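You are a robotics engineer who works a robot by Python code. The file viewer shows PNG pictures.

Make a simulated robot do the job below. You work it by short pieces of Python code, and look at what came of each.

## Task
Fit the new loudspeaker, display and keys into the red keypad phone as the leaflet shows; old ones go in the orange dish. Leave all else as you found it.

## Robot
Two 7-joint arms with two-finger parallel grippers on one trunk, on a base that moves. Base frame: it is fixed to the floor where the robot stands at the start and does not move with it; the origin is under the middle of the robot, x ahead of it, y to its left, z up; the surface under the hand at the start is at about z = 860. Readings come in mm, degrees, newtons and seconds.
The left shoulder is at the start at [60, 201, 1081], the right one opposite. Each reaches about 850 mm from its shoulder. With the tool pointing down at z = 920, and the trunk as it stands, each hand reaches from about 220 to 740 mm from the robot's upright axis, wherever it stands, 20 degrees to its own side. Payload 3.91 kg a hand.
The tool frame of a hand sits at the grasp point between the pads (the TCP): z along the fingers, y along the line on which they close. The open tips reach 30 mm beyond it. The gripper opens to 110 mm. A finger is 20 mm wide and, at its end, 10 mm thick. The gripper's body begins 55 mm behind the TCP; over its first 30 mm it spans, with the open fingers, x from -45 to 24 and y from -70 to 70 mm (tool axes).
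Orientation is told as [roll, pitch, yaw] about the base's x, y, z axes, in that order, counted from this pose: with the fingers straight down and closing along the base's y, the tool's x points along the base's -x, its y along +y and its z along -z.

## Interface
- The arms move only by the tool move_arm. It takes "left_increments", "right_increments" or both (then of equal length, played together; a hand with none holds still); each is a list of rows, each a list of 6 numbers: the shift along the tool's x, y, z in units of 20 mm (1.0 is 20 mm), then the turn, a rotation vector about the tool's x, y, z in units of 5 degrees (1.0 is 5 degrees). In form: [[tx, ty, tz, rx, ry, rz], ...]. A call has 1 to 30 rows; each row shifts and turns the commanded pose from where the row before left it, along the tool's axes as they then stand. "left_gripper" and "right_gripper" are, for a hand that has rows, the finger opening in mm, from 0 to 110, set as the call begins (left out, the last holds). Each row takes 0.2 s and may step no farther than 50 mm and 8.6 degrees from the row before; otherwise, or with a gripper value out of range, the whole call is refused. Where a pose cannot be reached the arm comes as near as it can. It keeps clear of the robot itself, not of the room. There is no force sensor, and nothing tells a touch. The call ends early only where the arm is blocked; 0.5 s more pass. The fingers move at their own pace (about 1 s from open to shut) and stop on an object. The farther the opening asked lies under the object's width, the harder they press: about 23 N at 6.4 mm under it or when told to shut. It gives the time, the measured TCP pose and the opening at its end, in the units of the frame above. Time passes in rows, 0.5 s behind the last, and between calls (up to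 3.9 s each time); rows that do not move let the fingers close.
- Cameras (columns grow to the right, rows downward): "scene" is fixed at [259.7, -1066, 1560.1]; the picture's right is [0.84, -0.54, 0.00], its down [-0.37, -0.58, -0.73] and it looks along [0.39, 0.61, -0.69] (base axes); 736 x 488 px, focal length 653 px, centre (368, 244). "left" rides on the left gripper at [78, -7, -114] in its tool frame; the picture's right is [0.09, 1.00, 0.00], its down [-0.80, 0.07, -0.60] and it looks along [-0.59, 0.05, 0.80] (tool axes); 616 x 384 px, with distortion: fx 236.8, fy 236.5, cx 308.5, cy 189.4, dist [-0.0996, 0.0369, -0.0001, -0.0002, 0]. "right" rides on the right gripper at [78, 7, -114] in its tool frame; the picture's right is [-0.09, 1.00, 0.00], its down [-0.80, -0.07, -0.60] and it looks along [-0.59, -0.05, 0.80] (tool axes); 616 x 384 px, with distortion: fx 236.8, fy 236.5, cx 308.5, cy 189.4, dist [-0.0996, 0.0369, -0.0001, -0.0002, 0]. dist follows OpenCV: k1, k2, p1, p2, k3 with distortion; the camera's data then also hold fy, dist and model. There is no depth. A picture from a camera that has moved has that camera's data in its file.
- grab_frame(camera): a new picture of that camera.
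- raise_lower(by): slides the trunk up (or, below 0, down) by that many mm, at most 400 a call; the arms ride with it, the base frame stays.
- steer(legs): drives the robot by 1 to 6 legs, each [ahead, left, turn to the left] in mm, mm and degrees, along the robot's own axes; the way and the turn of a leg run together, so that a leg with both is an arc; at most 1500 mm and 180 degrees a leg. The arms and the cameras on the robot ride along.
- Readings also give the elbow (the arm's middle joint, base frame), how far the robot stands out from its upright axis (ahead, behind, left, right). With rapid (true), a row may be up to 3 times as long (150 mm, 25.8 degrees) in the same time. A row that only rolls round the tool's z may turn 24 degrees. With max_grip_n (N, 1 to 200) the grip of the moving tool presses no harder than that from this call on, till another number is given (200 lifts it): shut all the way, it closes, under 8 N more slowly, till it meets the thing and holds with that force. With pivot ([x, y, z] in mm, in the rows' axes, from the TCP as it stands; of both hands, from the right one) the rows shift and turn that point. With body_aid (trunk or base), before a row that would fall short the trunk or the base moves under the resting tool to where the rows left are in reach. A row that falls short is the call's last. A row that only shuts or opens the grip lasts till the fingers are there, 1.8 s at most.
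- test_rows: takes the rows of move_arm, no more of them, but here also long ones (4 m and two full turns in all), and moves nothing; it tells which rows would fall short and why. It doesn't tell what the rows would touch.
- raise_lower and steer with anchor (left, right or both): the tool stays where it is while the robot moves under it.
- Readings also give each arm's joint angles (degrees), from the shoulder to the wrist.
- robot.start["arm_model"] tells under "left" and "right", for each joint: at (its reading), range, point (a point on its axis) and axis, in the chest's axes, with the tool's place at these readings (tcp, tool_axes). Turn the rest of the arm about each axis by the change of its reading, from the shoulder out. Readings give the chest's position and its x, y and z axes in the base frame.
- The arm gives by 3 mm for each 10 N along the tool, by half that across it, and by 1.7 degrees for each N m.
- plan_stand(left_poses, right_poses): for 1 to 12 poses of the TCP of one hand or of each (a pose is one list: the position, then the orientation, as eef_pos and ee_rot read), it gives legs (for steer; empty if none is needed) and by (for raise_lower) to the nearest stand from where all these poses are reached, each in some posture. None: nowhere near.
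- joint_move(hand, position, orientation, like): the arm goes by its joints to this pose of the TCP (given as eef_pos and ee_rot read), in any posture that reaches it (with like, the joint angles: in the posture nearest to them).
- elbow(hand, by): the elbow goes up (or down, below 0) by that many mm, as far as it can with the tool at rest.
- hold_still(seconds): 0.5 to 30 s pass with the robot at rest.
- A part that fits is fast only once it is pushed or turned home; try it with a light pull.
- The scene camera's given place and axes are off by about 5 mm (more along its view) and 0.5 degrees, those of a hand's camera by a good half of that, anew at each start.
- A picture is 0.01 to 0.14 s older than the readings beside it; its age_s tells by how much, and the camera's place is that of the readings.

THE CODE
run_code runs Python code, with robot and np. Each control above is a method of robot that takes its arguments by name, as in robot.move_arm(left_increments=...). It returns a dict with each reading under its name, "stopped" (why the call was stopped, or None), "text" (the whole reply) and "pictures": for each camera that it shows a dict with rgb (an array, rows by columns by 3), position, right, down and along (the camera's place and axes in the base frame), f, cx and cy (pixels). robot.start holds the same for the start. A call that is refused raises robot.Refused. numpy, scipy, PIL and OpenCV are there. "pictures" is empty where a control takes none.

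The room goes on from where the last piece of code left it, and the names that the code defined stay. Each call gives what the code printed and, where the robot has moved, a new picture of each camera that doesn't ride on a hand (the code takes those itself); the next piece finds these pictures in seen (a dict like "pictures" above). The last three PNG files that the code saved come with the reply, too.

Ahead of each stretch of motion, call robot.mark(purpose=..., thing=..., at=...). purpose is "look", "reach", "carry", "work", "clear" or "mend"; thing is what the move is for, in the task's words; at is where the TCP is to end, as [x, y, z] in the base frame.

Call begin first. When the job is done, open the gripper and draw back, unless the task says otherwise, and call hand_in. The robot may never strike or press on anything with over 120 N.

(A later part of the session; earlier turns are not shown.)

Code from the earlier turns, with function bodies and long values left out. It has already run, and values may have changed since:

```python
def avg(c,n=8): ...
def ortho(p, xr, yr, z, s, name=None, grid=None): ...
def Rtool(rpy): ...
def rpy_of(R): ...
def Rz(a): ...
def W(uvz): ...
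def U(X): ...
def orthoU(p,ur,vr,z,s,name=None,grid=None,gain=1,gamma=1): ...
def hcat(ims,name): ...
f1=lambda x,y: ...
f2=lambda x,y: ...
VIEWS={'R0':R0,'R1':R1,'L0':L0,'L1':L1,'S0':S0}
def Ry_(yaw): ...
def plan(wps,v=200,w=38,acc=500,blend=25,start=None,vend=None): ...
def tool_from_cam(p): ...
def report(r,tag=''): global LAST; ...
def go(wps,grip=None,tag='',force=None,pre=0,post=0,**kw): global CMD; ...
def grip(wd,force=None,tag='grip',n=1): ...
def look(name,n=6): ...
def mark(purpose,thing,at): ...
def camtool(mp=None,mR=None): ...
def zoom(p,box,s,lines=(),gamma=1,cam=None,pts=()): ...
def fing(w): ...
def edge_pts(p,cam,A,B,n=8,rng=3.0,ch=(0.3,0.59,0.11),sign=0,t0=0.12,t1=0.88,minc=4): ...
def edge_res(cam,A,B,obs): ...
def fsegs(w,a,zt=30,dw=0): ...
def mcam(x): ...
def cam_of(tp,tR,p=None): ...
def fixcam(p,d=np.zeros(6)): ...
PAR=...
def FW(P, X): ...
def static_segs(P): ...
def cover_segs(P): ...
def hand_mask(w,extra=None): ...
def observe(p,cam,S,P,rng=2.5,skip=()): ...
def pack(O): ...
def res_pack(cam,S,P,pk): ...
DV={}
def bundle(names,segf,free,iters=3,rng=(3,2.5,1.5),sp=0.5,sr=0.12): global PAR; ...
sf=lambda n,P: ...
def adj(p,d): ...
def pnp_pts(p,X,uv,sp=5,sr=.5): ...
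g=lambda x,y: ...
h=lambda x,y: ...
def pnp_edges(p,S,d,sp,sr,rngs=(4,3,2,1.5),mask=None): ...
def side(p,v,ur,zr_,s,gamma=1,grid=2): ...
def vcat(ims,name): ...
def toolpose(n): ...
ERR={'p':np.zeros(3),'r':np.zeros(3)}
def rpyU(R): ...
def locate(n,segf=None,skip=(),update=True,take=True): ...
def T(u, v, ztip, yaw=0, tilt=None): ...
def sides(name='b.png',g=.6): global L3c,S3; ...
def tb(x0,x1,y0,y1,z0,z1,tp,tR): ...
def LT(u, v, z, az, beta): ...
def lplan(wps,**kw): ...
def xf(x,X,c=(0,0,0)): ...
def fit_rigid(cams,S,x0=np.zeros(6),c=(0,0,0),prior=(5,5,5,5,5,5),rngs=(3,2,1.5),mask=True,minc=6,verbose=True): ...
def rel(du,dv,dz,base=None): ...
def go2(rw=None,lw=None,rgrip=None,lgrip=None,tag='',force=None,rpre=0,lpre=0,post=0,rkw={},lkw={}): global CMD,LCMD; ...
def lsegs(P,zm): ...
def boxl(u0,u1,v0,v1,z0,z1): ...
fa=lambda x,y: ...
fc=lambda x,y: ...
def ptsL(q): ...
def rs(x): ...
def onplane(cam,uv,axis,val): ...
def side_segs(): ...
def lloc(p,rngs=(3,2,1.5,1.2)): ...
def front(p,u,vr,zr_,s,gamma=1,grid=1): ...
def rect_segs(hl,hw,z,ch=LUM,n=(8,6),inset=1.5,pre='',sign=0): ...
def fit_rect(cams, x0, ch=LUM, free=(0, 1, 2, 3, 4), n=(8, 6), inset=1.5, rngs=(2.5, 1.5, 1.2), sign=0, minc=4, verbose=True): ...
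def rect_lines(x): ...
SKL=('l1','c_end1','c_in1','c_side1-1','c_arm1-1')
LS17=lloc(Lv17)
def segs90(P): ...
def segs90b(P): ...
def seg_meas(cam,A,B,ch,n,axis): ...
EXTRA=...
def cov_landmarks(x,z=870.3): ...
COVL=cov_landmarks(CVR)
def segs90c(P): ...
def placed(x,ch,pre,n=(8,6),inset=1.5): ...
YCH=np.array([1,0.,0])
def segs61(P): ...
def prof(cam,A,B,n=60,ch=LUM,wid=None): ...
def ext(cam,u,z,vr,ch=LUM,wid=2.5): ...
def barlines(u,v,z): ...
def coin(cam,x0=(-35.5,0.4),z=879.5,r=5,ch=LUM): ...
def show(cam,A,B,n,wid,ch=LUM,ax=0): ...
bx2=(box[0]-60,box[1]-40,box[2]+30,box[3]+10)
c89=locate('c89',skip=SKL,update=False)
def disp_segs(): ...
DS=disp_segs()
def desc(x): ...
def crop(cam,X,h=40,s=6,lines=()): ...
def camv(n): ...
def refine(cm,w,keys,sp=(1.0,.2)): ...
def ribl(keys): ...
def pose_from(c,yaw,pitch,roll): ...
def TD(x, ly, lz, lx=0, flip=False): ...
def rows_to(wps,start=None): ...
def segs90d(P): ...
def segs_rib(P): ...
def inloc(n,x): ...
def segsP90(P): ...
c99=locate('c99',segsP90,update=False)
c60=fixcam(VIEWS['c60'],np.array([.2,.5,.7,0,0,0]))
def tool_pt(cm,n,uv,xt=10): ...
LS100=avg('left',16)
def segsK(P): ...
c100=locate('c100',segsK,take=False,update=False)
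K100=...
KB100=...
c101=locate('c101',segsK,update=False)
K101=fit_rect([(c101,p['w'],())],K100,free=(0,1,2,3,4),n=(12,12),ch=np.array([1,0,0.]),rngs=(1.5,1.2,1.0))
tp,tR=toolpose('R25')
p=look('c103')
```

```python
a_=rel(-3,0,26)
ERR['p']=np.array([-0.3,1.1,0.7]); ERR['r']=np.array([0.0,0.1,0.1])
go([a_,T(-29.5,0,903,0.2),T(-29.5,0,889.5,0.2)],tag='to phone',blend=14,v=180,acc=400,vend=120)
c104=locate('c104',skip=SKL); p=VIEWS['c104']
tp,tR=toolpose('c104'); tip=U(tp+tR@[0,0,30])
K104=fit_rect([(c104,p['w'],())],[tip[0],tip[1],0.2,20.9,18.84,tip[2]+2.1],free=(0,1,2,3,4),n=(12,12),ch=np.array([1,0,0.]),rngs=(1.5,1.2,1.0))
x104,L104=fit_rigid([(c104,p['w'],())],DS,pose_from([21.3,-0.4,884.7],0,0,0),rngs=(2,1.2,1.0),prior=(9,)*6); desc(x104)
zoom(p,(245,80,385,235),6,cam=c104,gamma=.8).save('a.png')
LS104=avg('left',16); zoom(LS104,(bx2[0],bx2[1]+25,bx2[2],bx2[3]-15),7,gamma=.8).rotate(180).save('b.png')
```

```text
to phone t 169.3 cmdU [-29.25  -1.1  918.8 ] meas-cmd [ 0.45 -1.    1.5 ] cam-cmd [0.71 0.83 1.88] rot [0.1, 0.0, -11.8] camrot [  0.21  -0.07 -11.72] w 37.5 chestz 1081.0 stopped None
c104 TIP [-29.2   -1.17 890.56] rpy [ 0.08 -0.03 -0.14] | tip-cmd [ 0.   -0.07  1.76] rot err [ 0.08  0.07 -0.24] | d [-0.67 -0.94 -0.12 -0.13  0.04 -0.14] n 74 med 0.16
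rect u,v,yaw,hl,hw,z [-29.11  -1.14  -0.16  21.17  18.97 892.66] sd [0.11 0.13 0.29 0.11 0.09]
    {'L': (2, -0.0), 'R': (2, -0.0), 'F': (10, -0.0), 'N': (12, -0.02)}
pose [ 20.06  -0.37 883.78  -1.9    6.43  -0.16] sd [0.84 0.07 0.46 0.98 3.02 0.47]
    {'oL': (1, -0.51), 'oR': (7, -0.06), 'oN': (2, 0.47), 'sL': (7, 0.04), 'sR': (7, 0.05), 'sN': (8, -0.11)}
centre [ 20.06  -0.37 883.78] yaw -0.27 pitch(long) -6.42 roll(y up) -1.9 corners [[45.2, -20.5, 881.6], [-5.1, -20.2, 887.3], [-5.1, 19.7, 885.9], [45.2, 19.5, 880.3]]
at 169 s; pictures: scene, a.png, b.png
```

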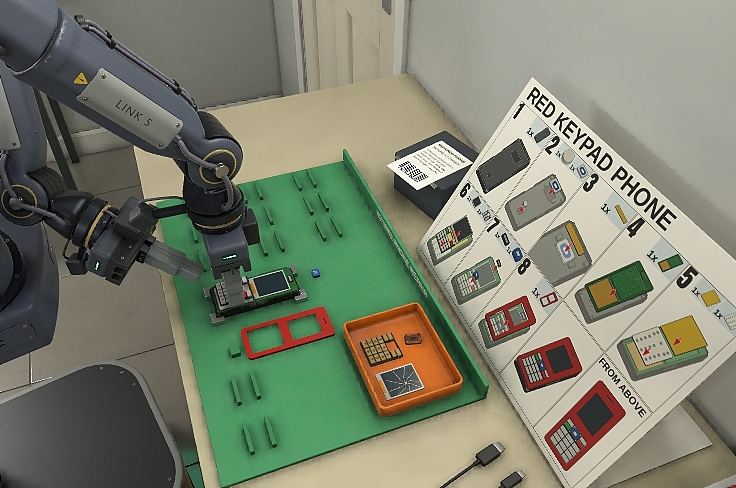

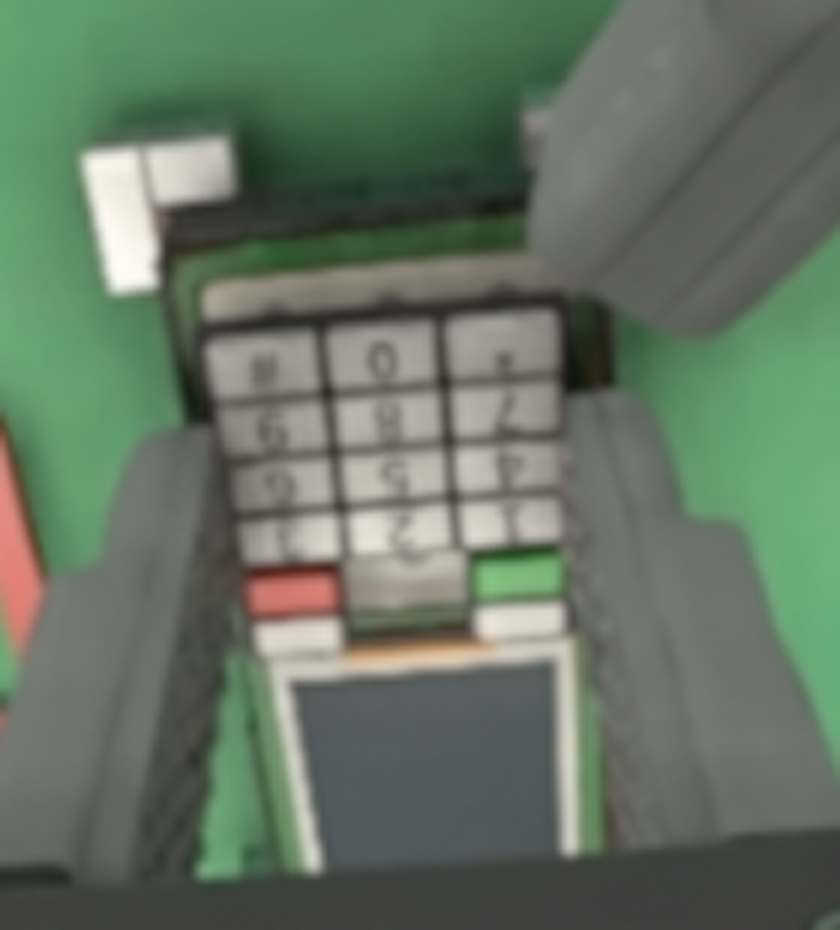

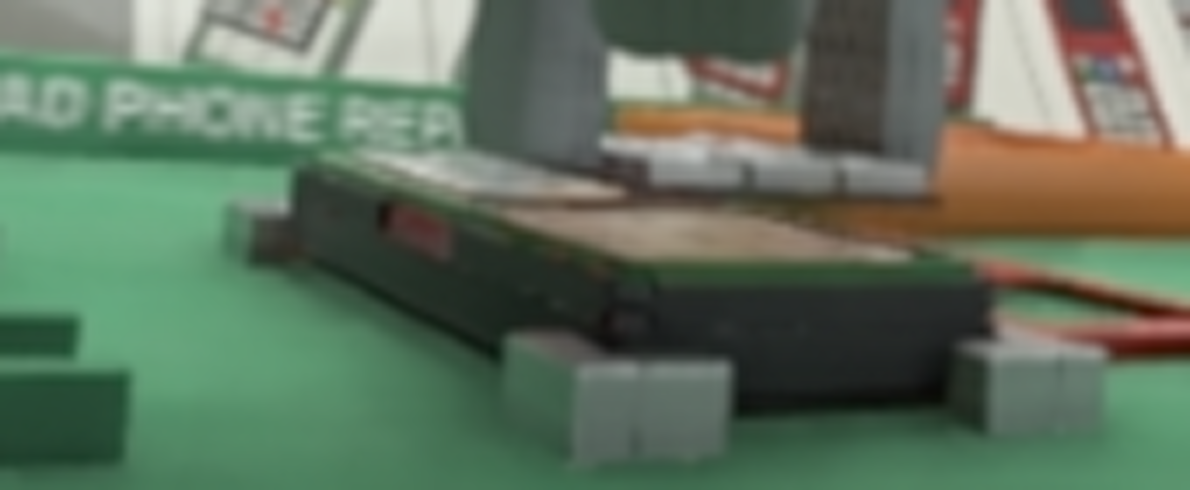

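```python
RCH=np.array([1,0,0.])
for nme in ('R24','R25','R26'):
    if nme not in DV: continue
    cm=camv(nme); w_=VIEWS[nme]['w']; print(nme,w_)
    fit_rect([(cm,w_,())],[-31,-0.6,0.2,21,18.84,886.15],free=(0,1,2,3,4),n=(12,12),ch=RCH,rngs=(1.5,1.2,1.0))
    fit_rect([(cm,w_,('F',))],[21,-0.6,0.1,24.95,20.1,882.0],free=(0,1,2),ch=YCH,rngs=(1.5,1.0))
print('now dome N edge etc.')
o=edge_pts(c104,c104,W([-52.5,-15,882]),W([-52.5,12,882]),n=10,rng=2,ch=RCH); print(np.array([onplane(c104,q[1][None],2,882) for q in o]).round(2)[:,:2].tolist())
o=edge_pts(c104,c104,W([-50.5,-21.2,882]),W([-48,-21.2,882]),n=4,rng=2,ch=RCH); print(np.array([onplane(c104,q[1][None],2,882) for q in o]).round(2)[:,:2].tolist())
o=edge_pts(c89,c89,W([-52.5,-15,882]),W([-52.5,12,882]),n=10,rng=2,ch=RCH); print('c89',np.array([onplane(c89,q[1][None],2,882) for q in o]).round(2)[:,:2].tolist())
o=edge_pts(c89,c89,W([-50.5,-21.2,882]),W([-48,-21.2,882]),n=4,rng=2,ch=RCH); print('c89',np.array([onplane(c89,q[1][None],2,882) for q in o]).round(2)[:,:2].tolist())
fit_rect([(c89,55,())],[-30,0,0.3,23.1,21.1,882.0],free=(0,1,2),rngs=(1.5,1.2)); fit_rect([(c89,55,('F',))],[21,0,0.1,24.95,20.1,882.0],free=(0,1,2),ch=YCH,rngs=(1.5,1.0))
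K104=fit_rect([(c104,None,())],[tip[0],tip[1],0.2,20.9,18.84,tip[2]+2.1],free=(0,1,2,3,4),n=(12,12),ch=RCH,rngs=(1.5,1.2,1.0))
hcat([zoom(VIEWS['c104'],(265,115,355,205),7,gamma=.7),zoom(VIEWS['R27'],(265,115,355,205),7,gamma=.7)],'a.png')
for nme in('R26','R27'):
    tp,tR=toolpose(nme); print(nme,U(tp+tR@[0,0,30]))
```

```text
R25 46.7
rect u,v,yaw,hl,hw,z [-31.13  -0.67   0.1   21.    18.85 886.15] sd [0.06 0.04 0.15 0.06 0.04]
    {'L': (12, -0.04), 'R': (11, -0.01), 'F': (6, 0.0), 'N': (12, -0.06)}
rect u,v,yaw,hl,hw,z [ 20.99  -0.3   -0.07  24.95  20.1  882.  ] sd [0.1  0.12 0.38]
    {'L': (4, 0.09), 'R': (4, 0.07), 'N': (6, -0.03)}
R26 37.9
rect u,v,yaw,hl,hw,z [-31.    -1.12   0.22  20.97  18.91 886.15] sd [0.06 0.12 0.25 0.06 0.09]
    {'L': (2, -0.0), 'R': (2, -0.0), 'F': (7, -0.06), 'N': (12, -0.01)}
rect u,v,yaw,hl,hw,z [ 21.13  -0.8   -0.01  24.95  20.1  882.  ] sd [0.12 0.16 0.5 ]
    {'R': (4, 0.0), 'N': (5, -0.02)}
now dome N edge etc.
[[-52.84, -11.75], [-52.75, -9.47], [-52.83, -7.19], [-52.91, -4.91], [-52.76, -2.64], [-52.96, -0.36], [-52.94, 1.92], [-52.91, 4.2], [-53.0, 6.47], [-52.92, 8.75]]
[[-50.2, -21.23], [-49.56, -21.26], [-48.93, -21.25], [-48.3, -21.23]]
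c89 [[-53.01, -11.74], [-52.93, -9.47], [-53.0, -7.19], [-52.9, -4.91], [-53.0, -2.63], [-52.93, -0.36], [-52.96, 1.92], [-52.92, 4.2], [-52.93, 6.47], [-52.94, 8.75]]
c89 [[-50.21, -21.08], [-49.57, -21.09], [-48.94, -21.07], [-48.31, -21.08]]
rect u,v,yaw,hl,hw,z [-29.82   0.1    0.14  23.1   21.1  882.  ] sd [0.06 0.04 0.18]
    {'L': (8, -0.0), 'R': (8, 0.01), 'F': (6, 0.08), 'N': (6, 0.01)}
rect u,v,yaw,hl,hw,z [ 21.07   0.     0.12  24.95  20.1  882.  ] sd [0.09 0.05 0.17]
    {'L': (8, 0.03), 'R': (8, 0.03), 'N': (6, 0.03)}
rect u,v,yaw,hl,hw,z [-29.18  -1.19  -0.2   21.12  18.69 892.66] sd [0.09 0.05 0.2  0.09 0.05]
    {'L': (12, 0.04), 'R': (12, 0.05), 'F': (11, 0.19), 'N': (12, -0.01)}
R26 [-29.38651428  -1.09343171 883.97275597]
R27 [-29.87403008  -0.36880026 887.30155861]
at 169 s; pictures: a.png
```

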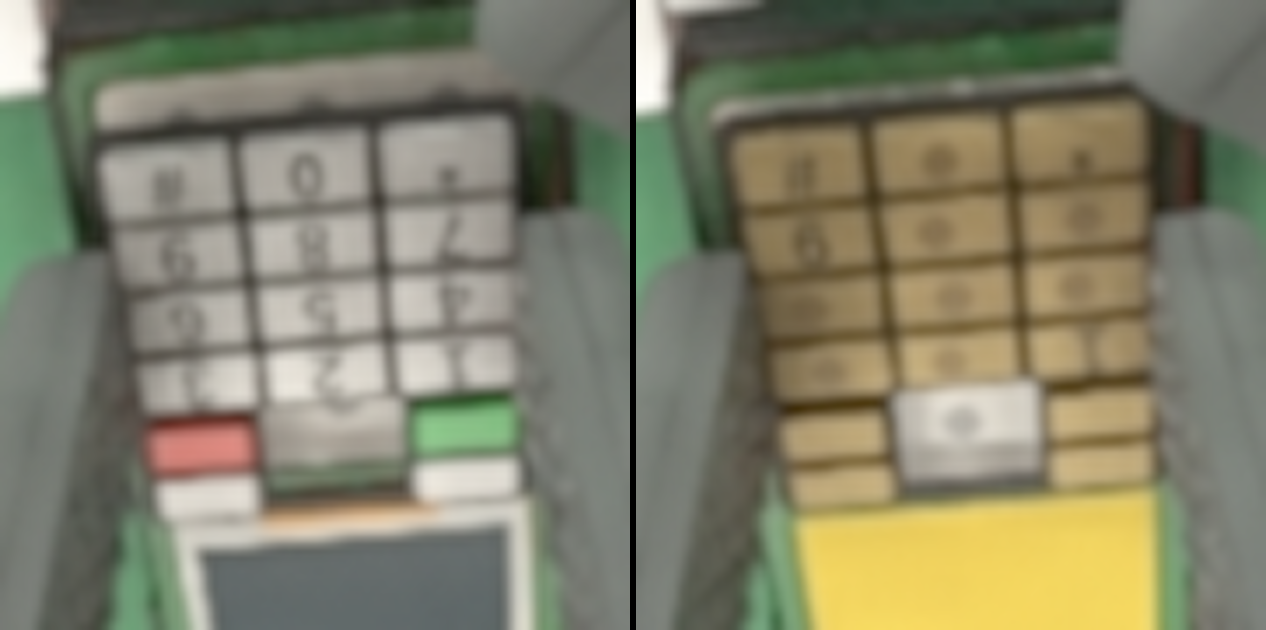

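```python
ERR['p']=np.array([-0.2,0.3,1.2]); ERR['r']=np.array([0.05,0.07,-0.2])
go([T(-30.9,-0.05,887.5,0.2),T(-30.9,-0.05,885.3,0.2)],tag='align',v=25,acc=120,blend=1)
c105=locate('c105',skip=SKL); p=VIEWS['c105']
tp,tR=toolpose('c105'); tip=U(tp+tR@[0,0,30])
K105=fit_rect([(c105,None,())],[tip[0],tip[1],0.2,20.9,18.84,tip[2]+2.1],free=(0,1,2,3,4),n=(12,12),ch=RCH,rngs=(1.5,1.2,1.0))
hcat([zoom(p,(260,105,360,205),7,gamma=.7),zoom(VIEWS['R26'],(260,105,360,205),7,gamma=.7)],'a.png')
LS105=avg('left',16); zoom(LS105,(bx2[0],bx2[1]+25,bx2[2],bx2[3]-15),7,gamma=.8).rotate(180).save('b.png')
```

```text
align t 170.0 cmdU [-30.74  -0.32 914.1 ] meas-cmd [-0.49  0.07  1.4 ] cam-cmd [-0.58  0.42  0.32] rot [0.1, 0.0, -11.2] camrot [  0.2    0.12 -11.37] w 37.5 chestz 1081.0 stopped None
c105 TIP [-31.54  -0.05 885.87] rpy [0.1  0.03 0.36] | tip-cmd [-0.84  0.3   1.77] rot err [ 0.15  0.1  -0.04] | d [-0.21 -0.2   1.45 -0.11 -0.09  0.02] n 64 med 0.15
rect u,v,yaw,hl,hw,z [-31.33  -0.12   0.31  21.27  18.65 887.97] sd [0.06 0.05 0.21 0.06 0.05]
    {'L': (12, 0.04), 'R': (12, 0.07), 'F': (11, -0.01), 'N': (12, -0.05)}
at 170 s; pictures: scene, a.png, b.png
```

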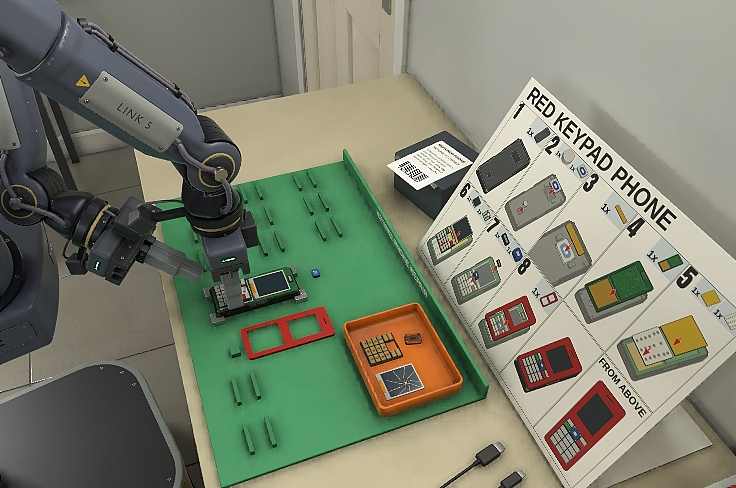

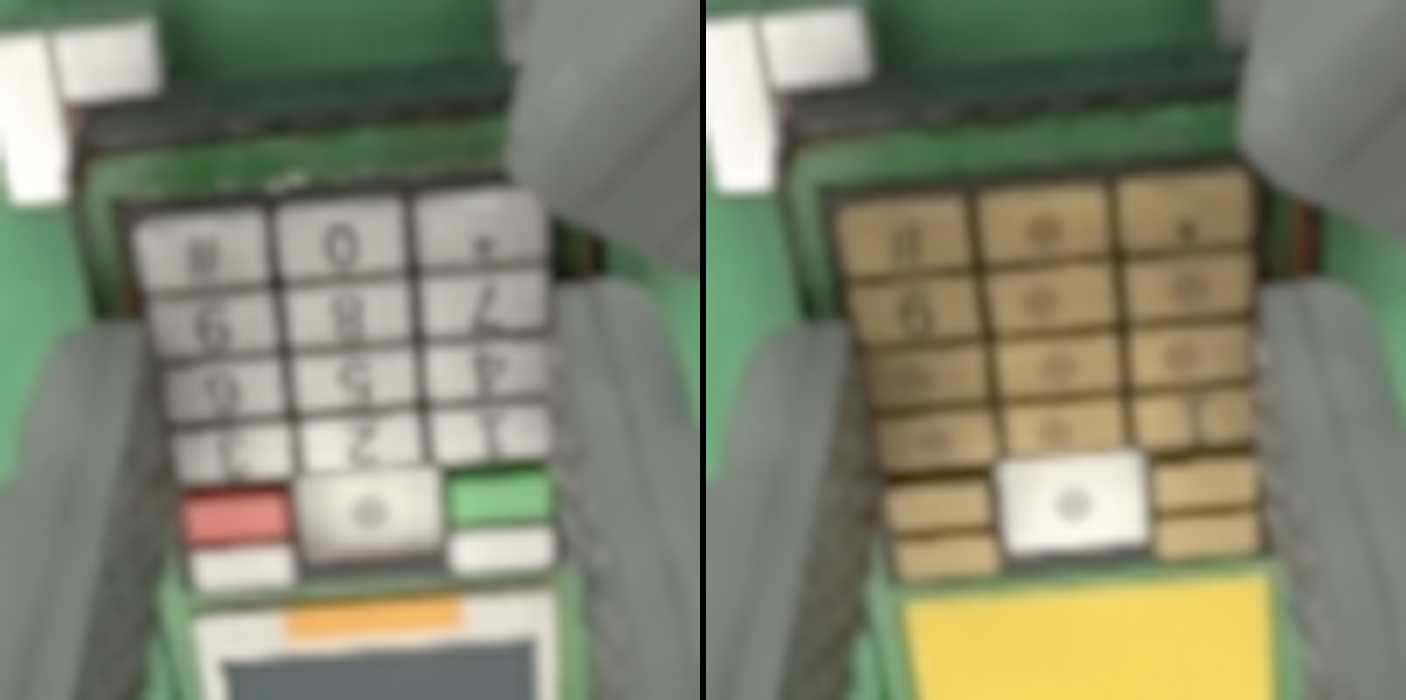

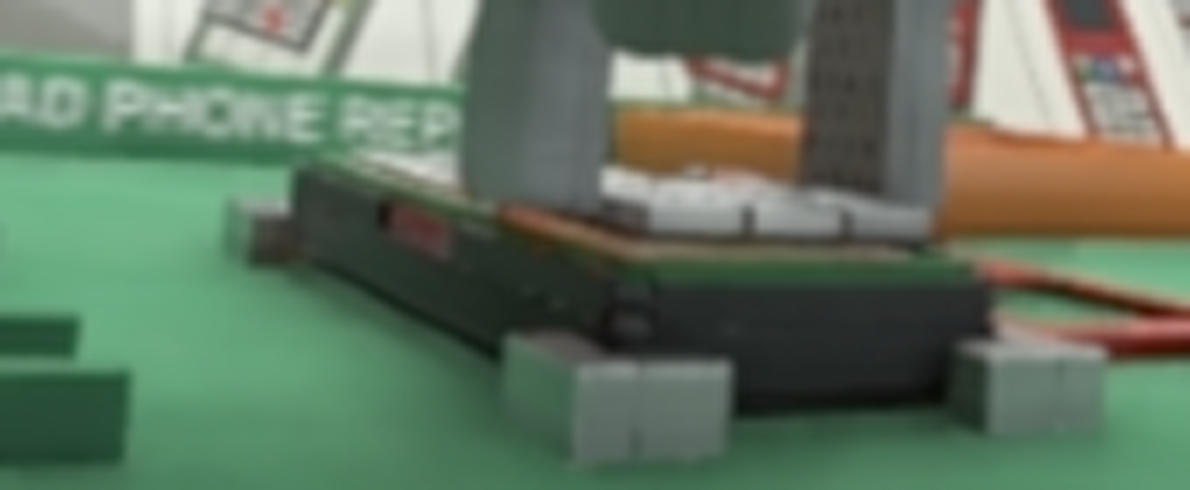

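```python
go([rel(0.5,0,-0.4),rel(0.5,0,-2.4)],tag='lower',v=8,acc=50,blend=.2)
c106=locate('c106',skip=SKL,update=False); p=VIEWS['c106']
tp,tR=toolpose('c106'); tip=U(tp+tR@[0,0,30])
K106=fit_rect([(c106,None,())],[tip[0],tip[1],0.2,20.9,18.84,tip[2]+2.1],free=(0,1,2,3,4),n=(12,12),ch=RCH,rngs=(1.5,1.2,1.0))
hcat([zoom(p,(260,105,360,205),7,gamma=.7),zoom(VIEWS['R26'],(260,105,360,205),7,gamma=.7)],'a.png')
LS106=avg('left',16); vcat([zoom(L_,(bx2[0],bx2[1]+25,bx2[2],bx2[3]-15),7,gamma=.8).rotate(180) for L_ in (LS106,LS17)],'b.png')
```

```text
lower t 170.7 cmdU [-30.24  -0.32 911.7 ] meas-cmd [-0.72 -0.28  2.9 ] cam-cmd [ 0.02 -0.49  2.44] rot [0.3, 0.1, -11.4] camrot [  0.35  -0.06 -11.4 ] w 37.5 chestz 1081.1 stopped None
c106 TIP [-30.69   0.34 884.32] rpy [ 0.2  -0.04  0.38] | tip-cmd [-0.49  0.69  2.62] rot err [ 0.25  0.03 -0.02] | d [-0.49  1.06  0.18 -0.16  0.01  0.07] n 64 med 0.13
rect u,v,yaw,hl,hw,z [-30.52   0.26   0.36  21.26  18.62 886.42] sd [0.06 0.05 0.2  0.06 0.05]
    {'L': (11, 0.05), 'R': (12, 0.03), 'F': (11, -0.07), 'N': (12, -0.05)}
at 171 s; pictures: scene, a.png, b.png
```

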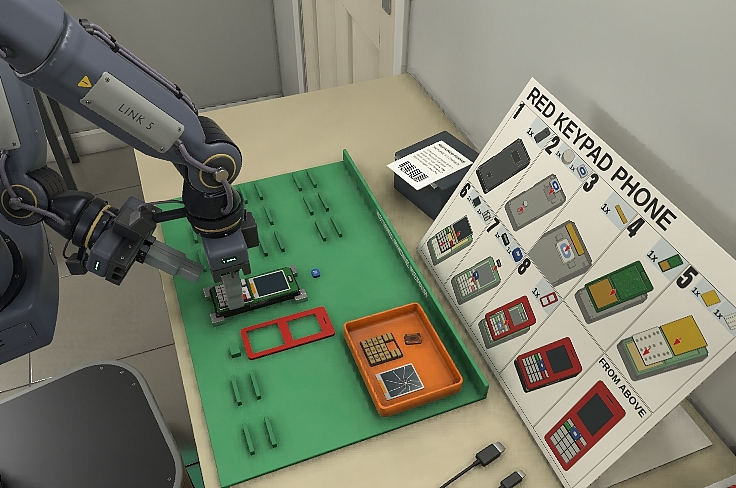

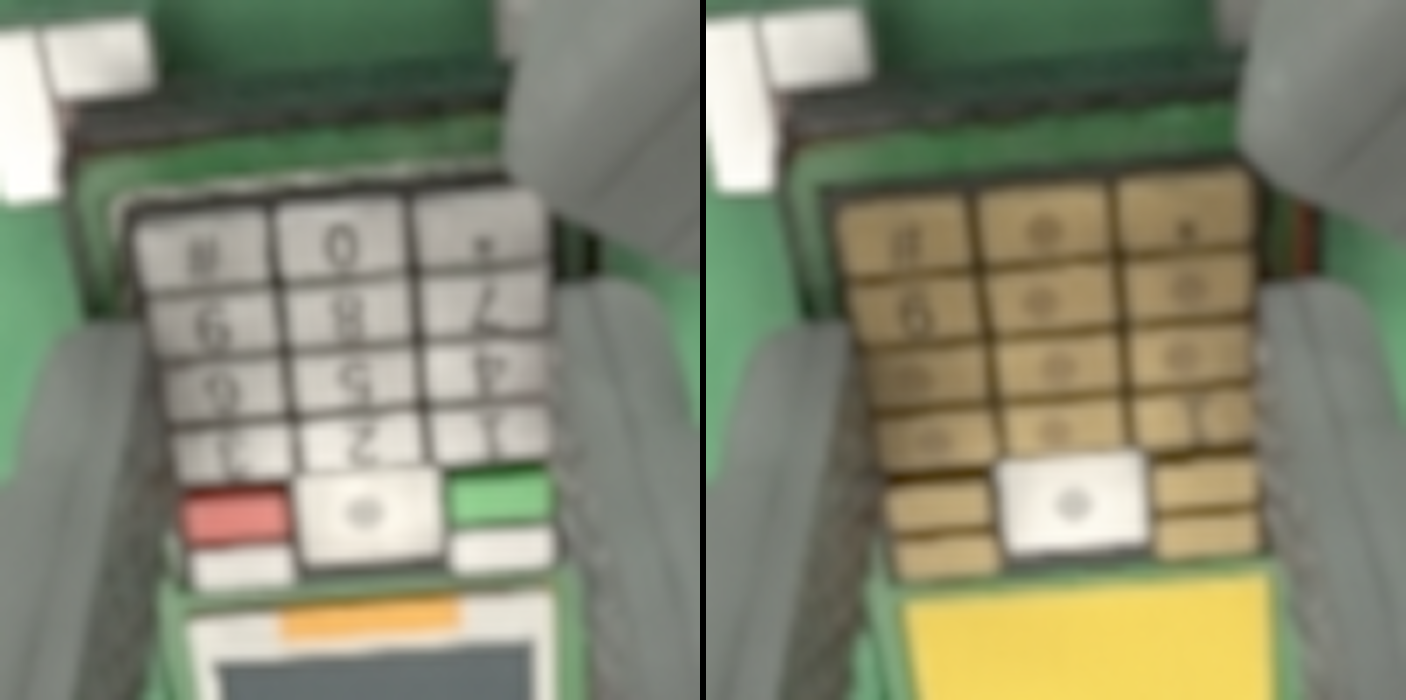

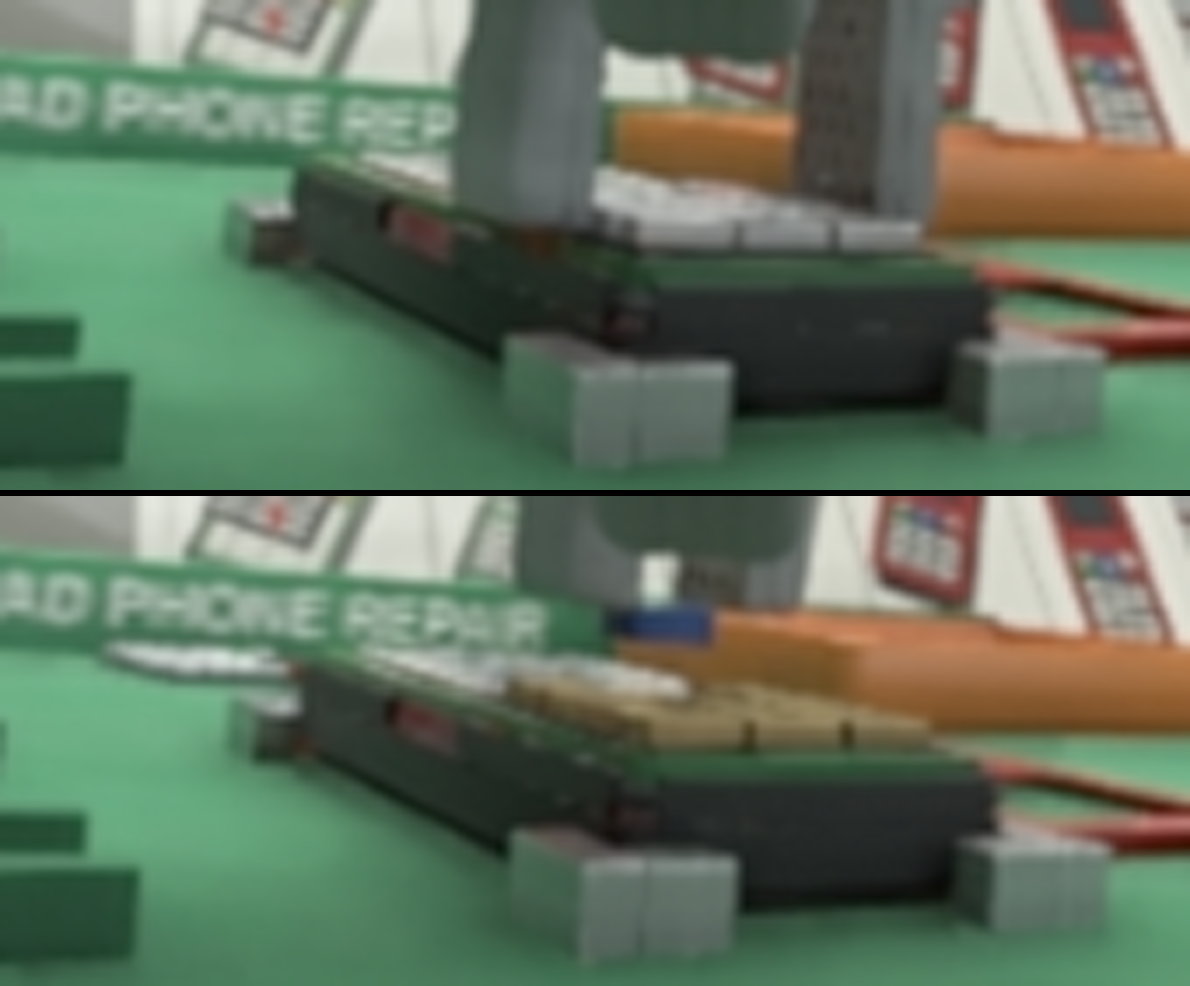

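```python
go([rel(0,0,1.2),rel(-0.45,-0.5,1.2)],tag='trim',v=5,acc=40,blend=.1)
c107=locate('c107',skip=SKL,update=False); p=VIEWS['c107']
tp,tR=toolpose('c107'); tip=U(tp+tR@[0,0,30])
K107=fit_rect([(c107,None,())],[tip[0],tip[1],0.2,20.9,18.84,tip[2]+2.1],free=(0,1,2,3,4),n=(12,12),ch=RCH,rngs=(1.5,1.2,1.0))
hcat([zoom(p,(260,105,360,205),7,gamma=.7),zoom(VIEWS['c106'],(260,105,360,205),7,gamma=.7)],'a.png')
LS107=avg('left',16); vcat([zoom(L_,(bx2[0],bx2[1]+25,bx2[2],bx2[3]-15),7,gamma=.8).rotate(180) for L_ in (LS107,LS17)],'b.png')
```

```text
trim t 171.4 cmdU [-30.69  -0.82 912.9 ] meas-cmd [-0.13  0.04  1.7 ] cam-cmd [ 0.62 -0.07  1.25] rot [0.3, 0.1, -11.4] camrot [  0.38  -0.07 -11.37] w 37.5 chestz 1081.0 stopped None
c107 TIP [-30.55   0.25 884.3 ] rpy [ 0.24 -0.03  0.41] | tip-cmd [0.1 1.1 1.4] rot err [0.29 0.04 0.01] | d [-0.5   1.02  0.15 -0.14  0.04  0.07] n 64 med 0.15
rect u,v,yaw,hl,hw,z [-30.41   0.18   0.21  21.19  18.67 886.4 ] sd [0.06 0.06 0.19 0.06 0.06]
    {'L': (12, 0.07), 'R': (12, 0.07), 'F': (11, -0.02), 'N': (12, -0.06)}
at 171 s; pictures: scene, a.png, b.png
```

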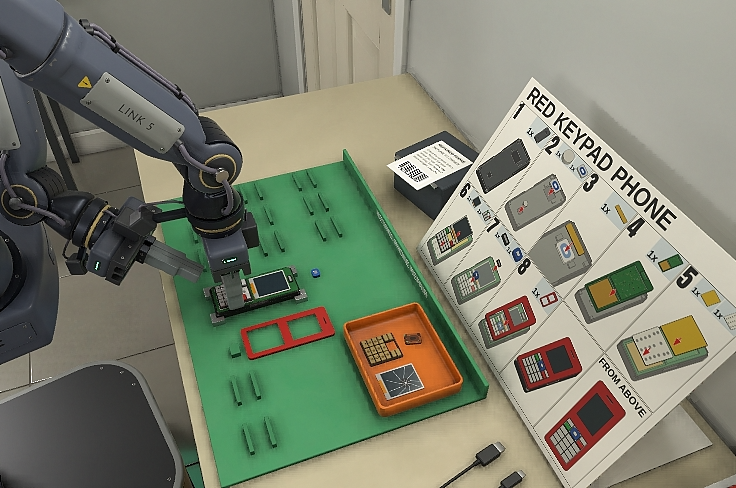

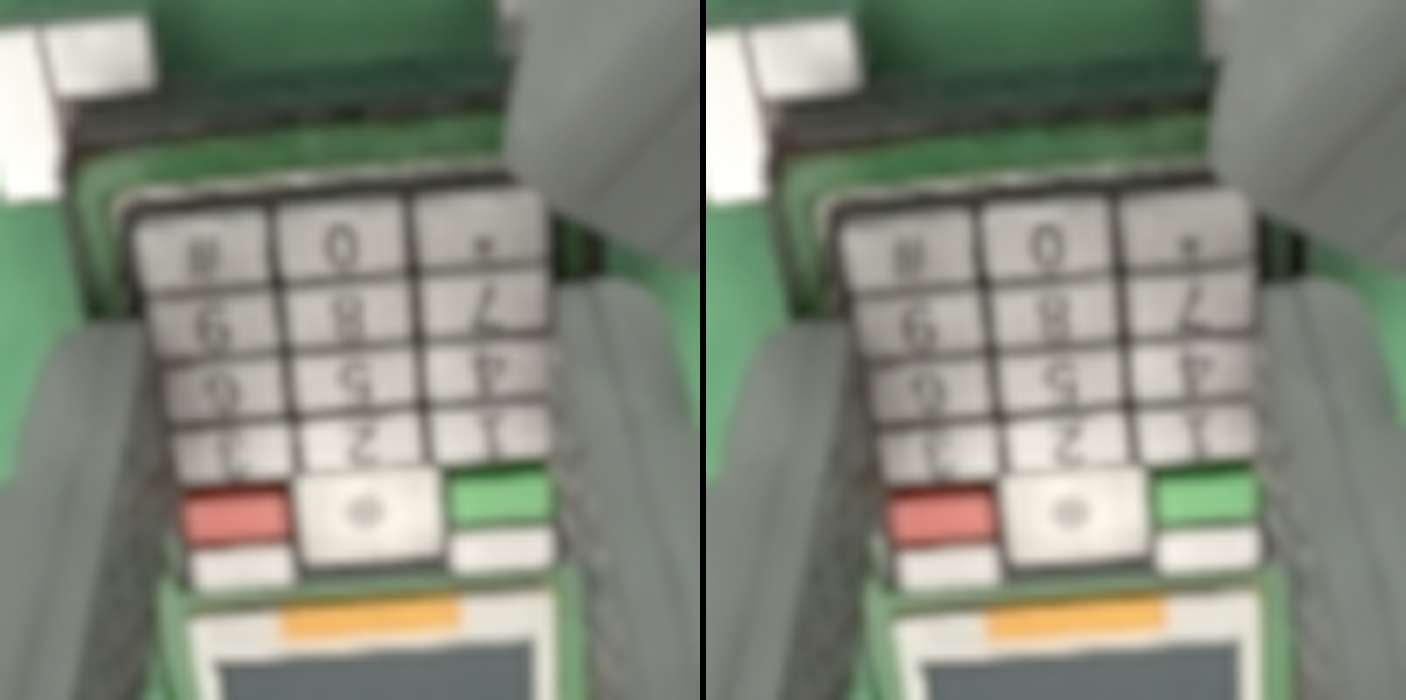

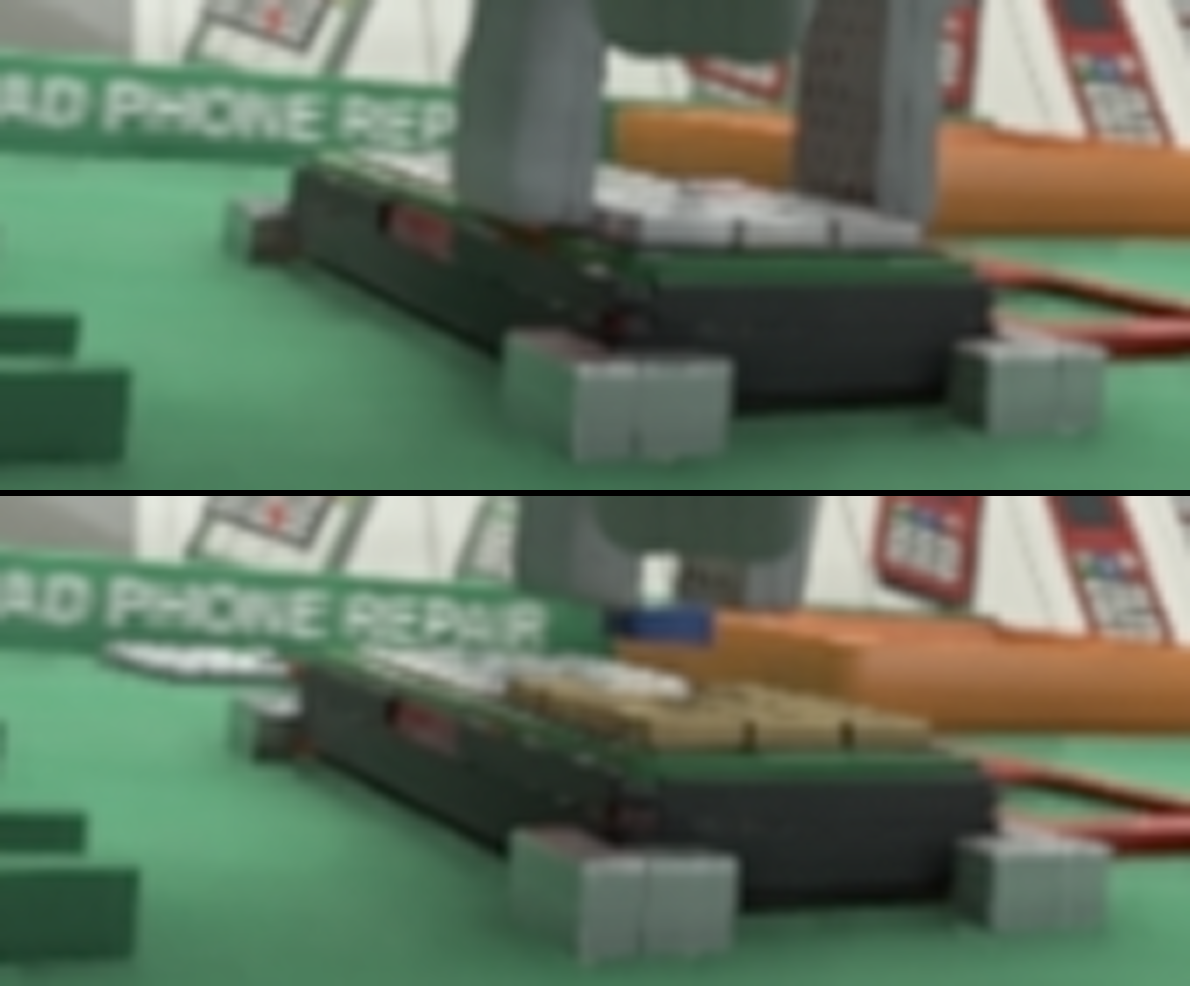

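```python
go([rel(-0.7,-0.5,0.6)],tag='trim')
c108=locate('c108',skip=SKL,update=False); p=VIEWS['c108']
tp,tR=toolpose('c108'); tip=U(tp+tR@[0,0,30])
K108=fit_rect([(c108,None,())],[tip[0],tip[1],0.2,20.9,18.84,tip[2]+2.1],free=(0,1,2,3,4),n=(12,12),ch=RCH,rngs=(1.5,1.2,1.0))
hcat([zoom(p,(260,105,360,205),7,gamma=.7),zoom(VIEWS['c107'],(260,105,360,205),7,gamma=.7)],'a.png')
LS108=avg('left',16); vcat([zoom(L_,(bx2[0],bx2[1]+25,bx2[2],bx2[3]-15),7,gamma=.8).rotate(180) for L_ in (LS108,LS17)],'b.png')
```

```text
trim t 171.8 cmdU [-31.39  -1.32 913.5 ] meas-cmd [0.43 0.72 0.9 ] cam-cmd [0.71 0.47 0.01] rot [0.2, 0.1, -11.4] camrot [  0.18  -0.1  -11.32] w 37.5 chestz 1080.9 stopped None
c108 TIP [-31.63  -0.75 884.33] rpy [ 0.13 -0.04  0.36] | tip-cmd [-0.28  0.6   0.83] rot err [ 0.18  0.03 -0.04] | d [-0.97  0.04  0.81 -0.05  0.06 -0.03] n 64 med 0.17
rect u,v,yaw,hl,hw,z [-31.57  -0.84   0.3   21.14  18.62 886.43] sd [0.07 0.05 0.21 0.07 0.05]
    {'L': (11, 0.01), 'R': (12, 0.06), 'F': (8, 0.01), 'N': (11, -0.03)}
at 172 s; pictures: scene, a.png, b.png
```

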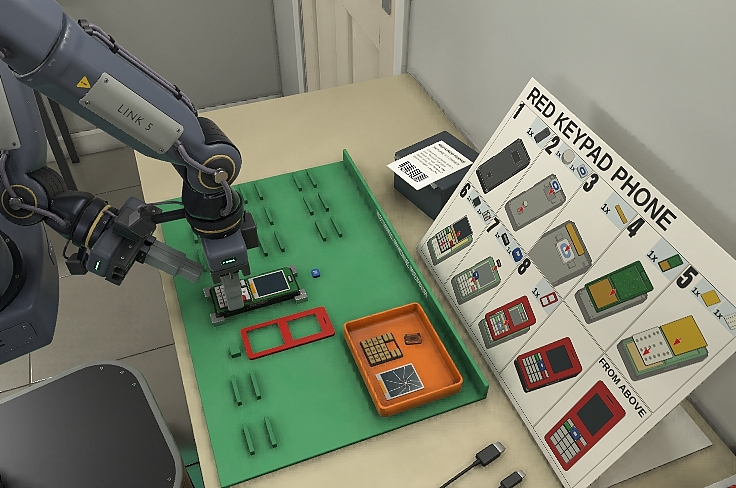

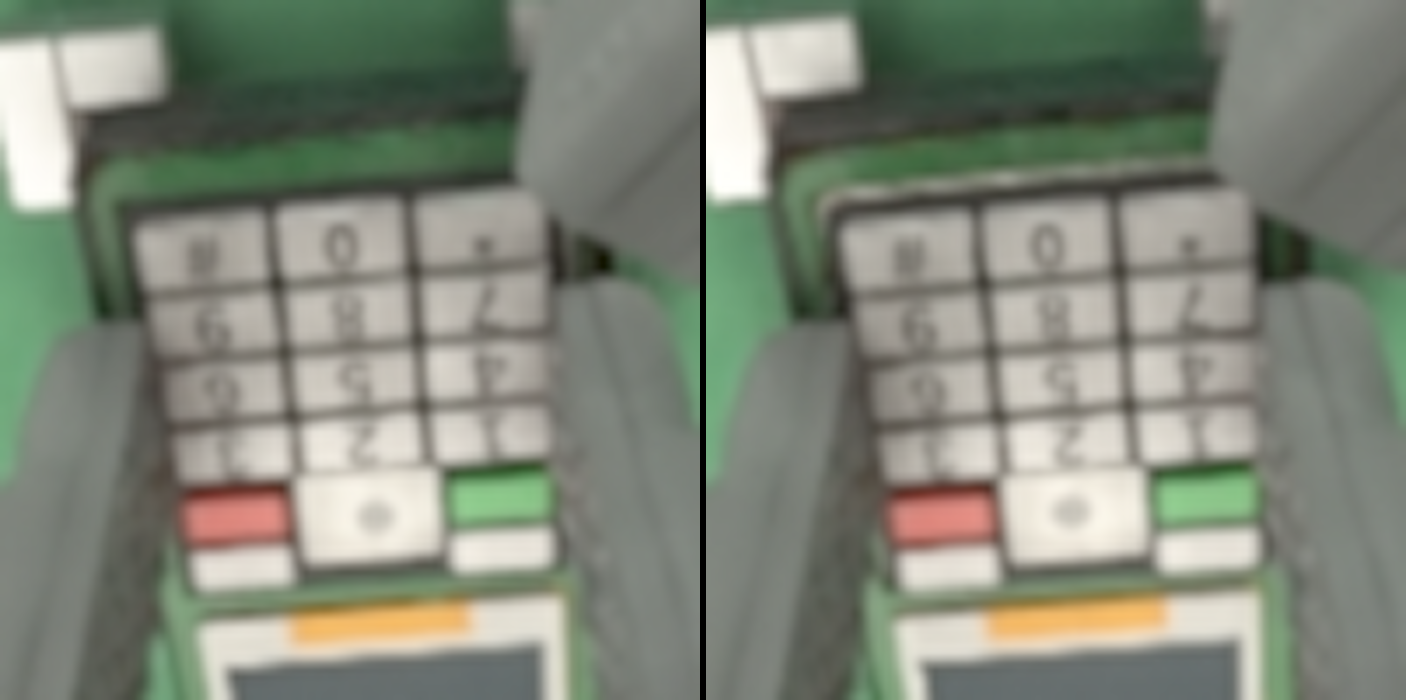

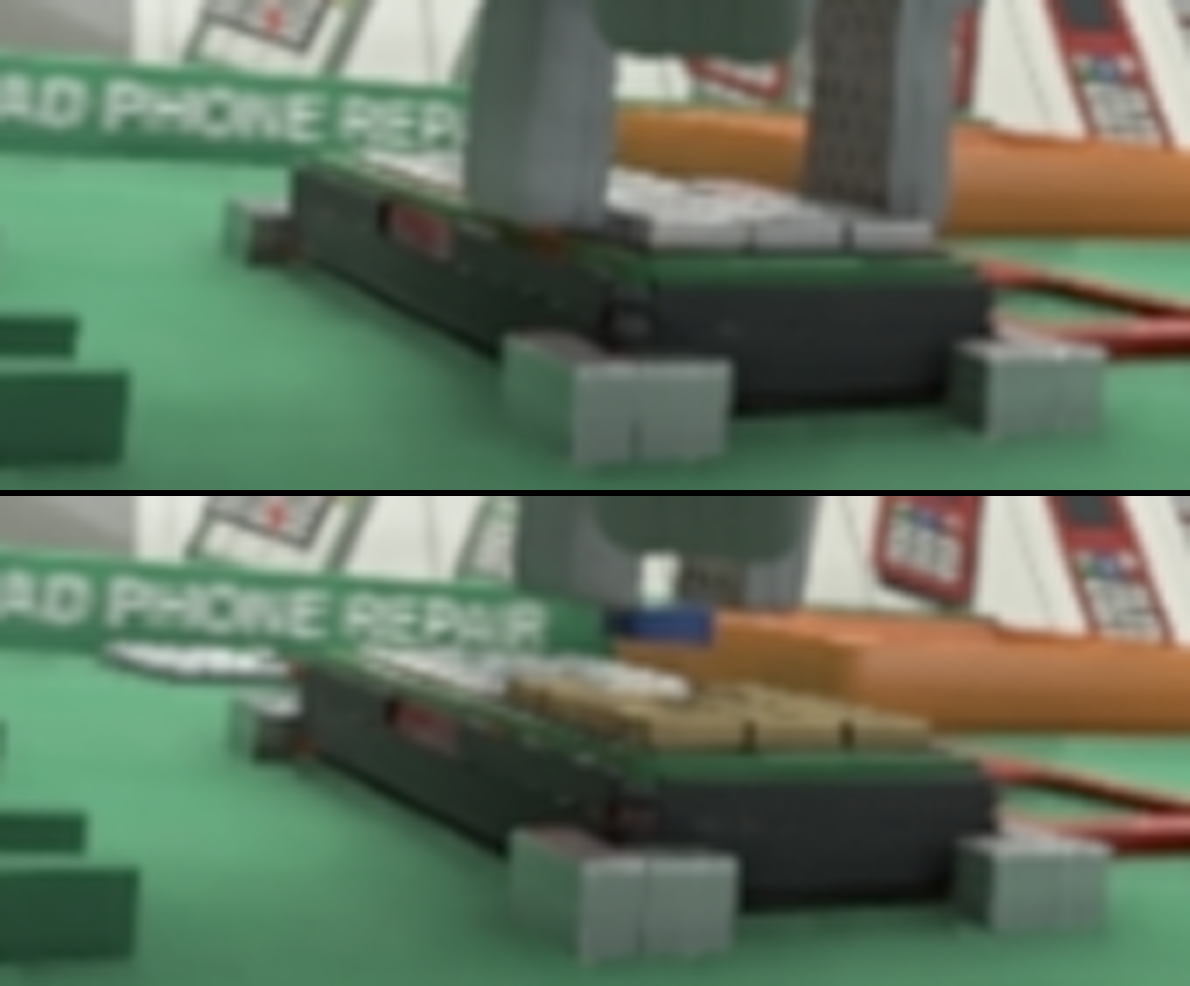

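```python
go([rel(0.1,0.15,-2.1)],tag='lower',v=8,acc=50)
c109=locate('c109',skip=SKL,update=False); p=VIEWS['c109']
tp,tR=toolpose('c109'); tip=U(tp+tR@[0,0,30])
K109=fit_rect([(c109,None,())],[tip[0],tip[1],0.2,20.9,18.84,tip[2]+2.1],free=(0,1,2,3,4),n=(12,12),ch=RCH,rngs=(1.5,1.2,1.0))
hcat([zoom(p,(260,105,360,205),7,gamma=.7),zoom(VIEWS['R25'],(260,105,360,205),7,gamma=.7)],'a.png')
LS109=avg('left',16); vcat([zoom(L_,(bx2[0],bx2[1]+25,bx2[2],bx2[3]-15),7,gamma=.8).rotate(180) for L_ in (LS109,LS17)],'b.png')
```

```text
lower t 172.7 cmdU [-31.29  -1.17 911.4 ] meas-cmd [0.43 0.59 2.5 ] cam-cmd [0.73 0.28 1.58] rot [0.0, 0.1, -11.2] camrot [  0.09  -0.07 -11.32] w 37.5 chestz 1081.1 stopped None
c109 TIP [-31.57  -0.84 883.86] rpy [0.05 0.01 0.35] | tip-cmd [-0.32  0.36  2.46] rot err [ 0.1   0.08 -0.05] | d [-1.    0.02  0.88 -0.04  0.08 -0.04] n 64 med 0.19
rect u,v,yaw,hl,hw,z [-31.46  -0.9    0.2   21.13  18.68 885.96] sd [0.06 0.06 0.19 0.06 0.06]
    {'L': (11, 0.06), 'R': (11, 0.09), 'F': (8, -0.02), 'N': (12, 0.0)}
at 173 s; pictures: scene, a.png, b.png
```

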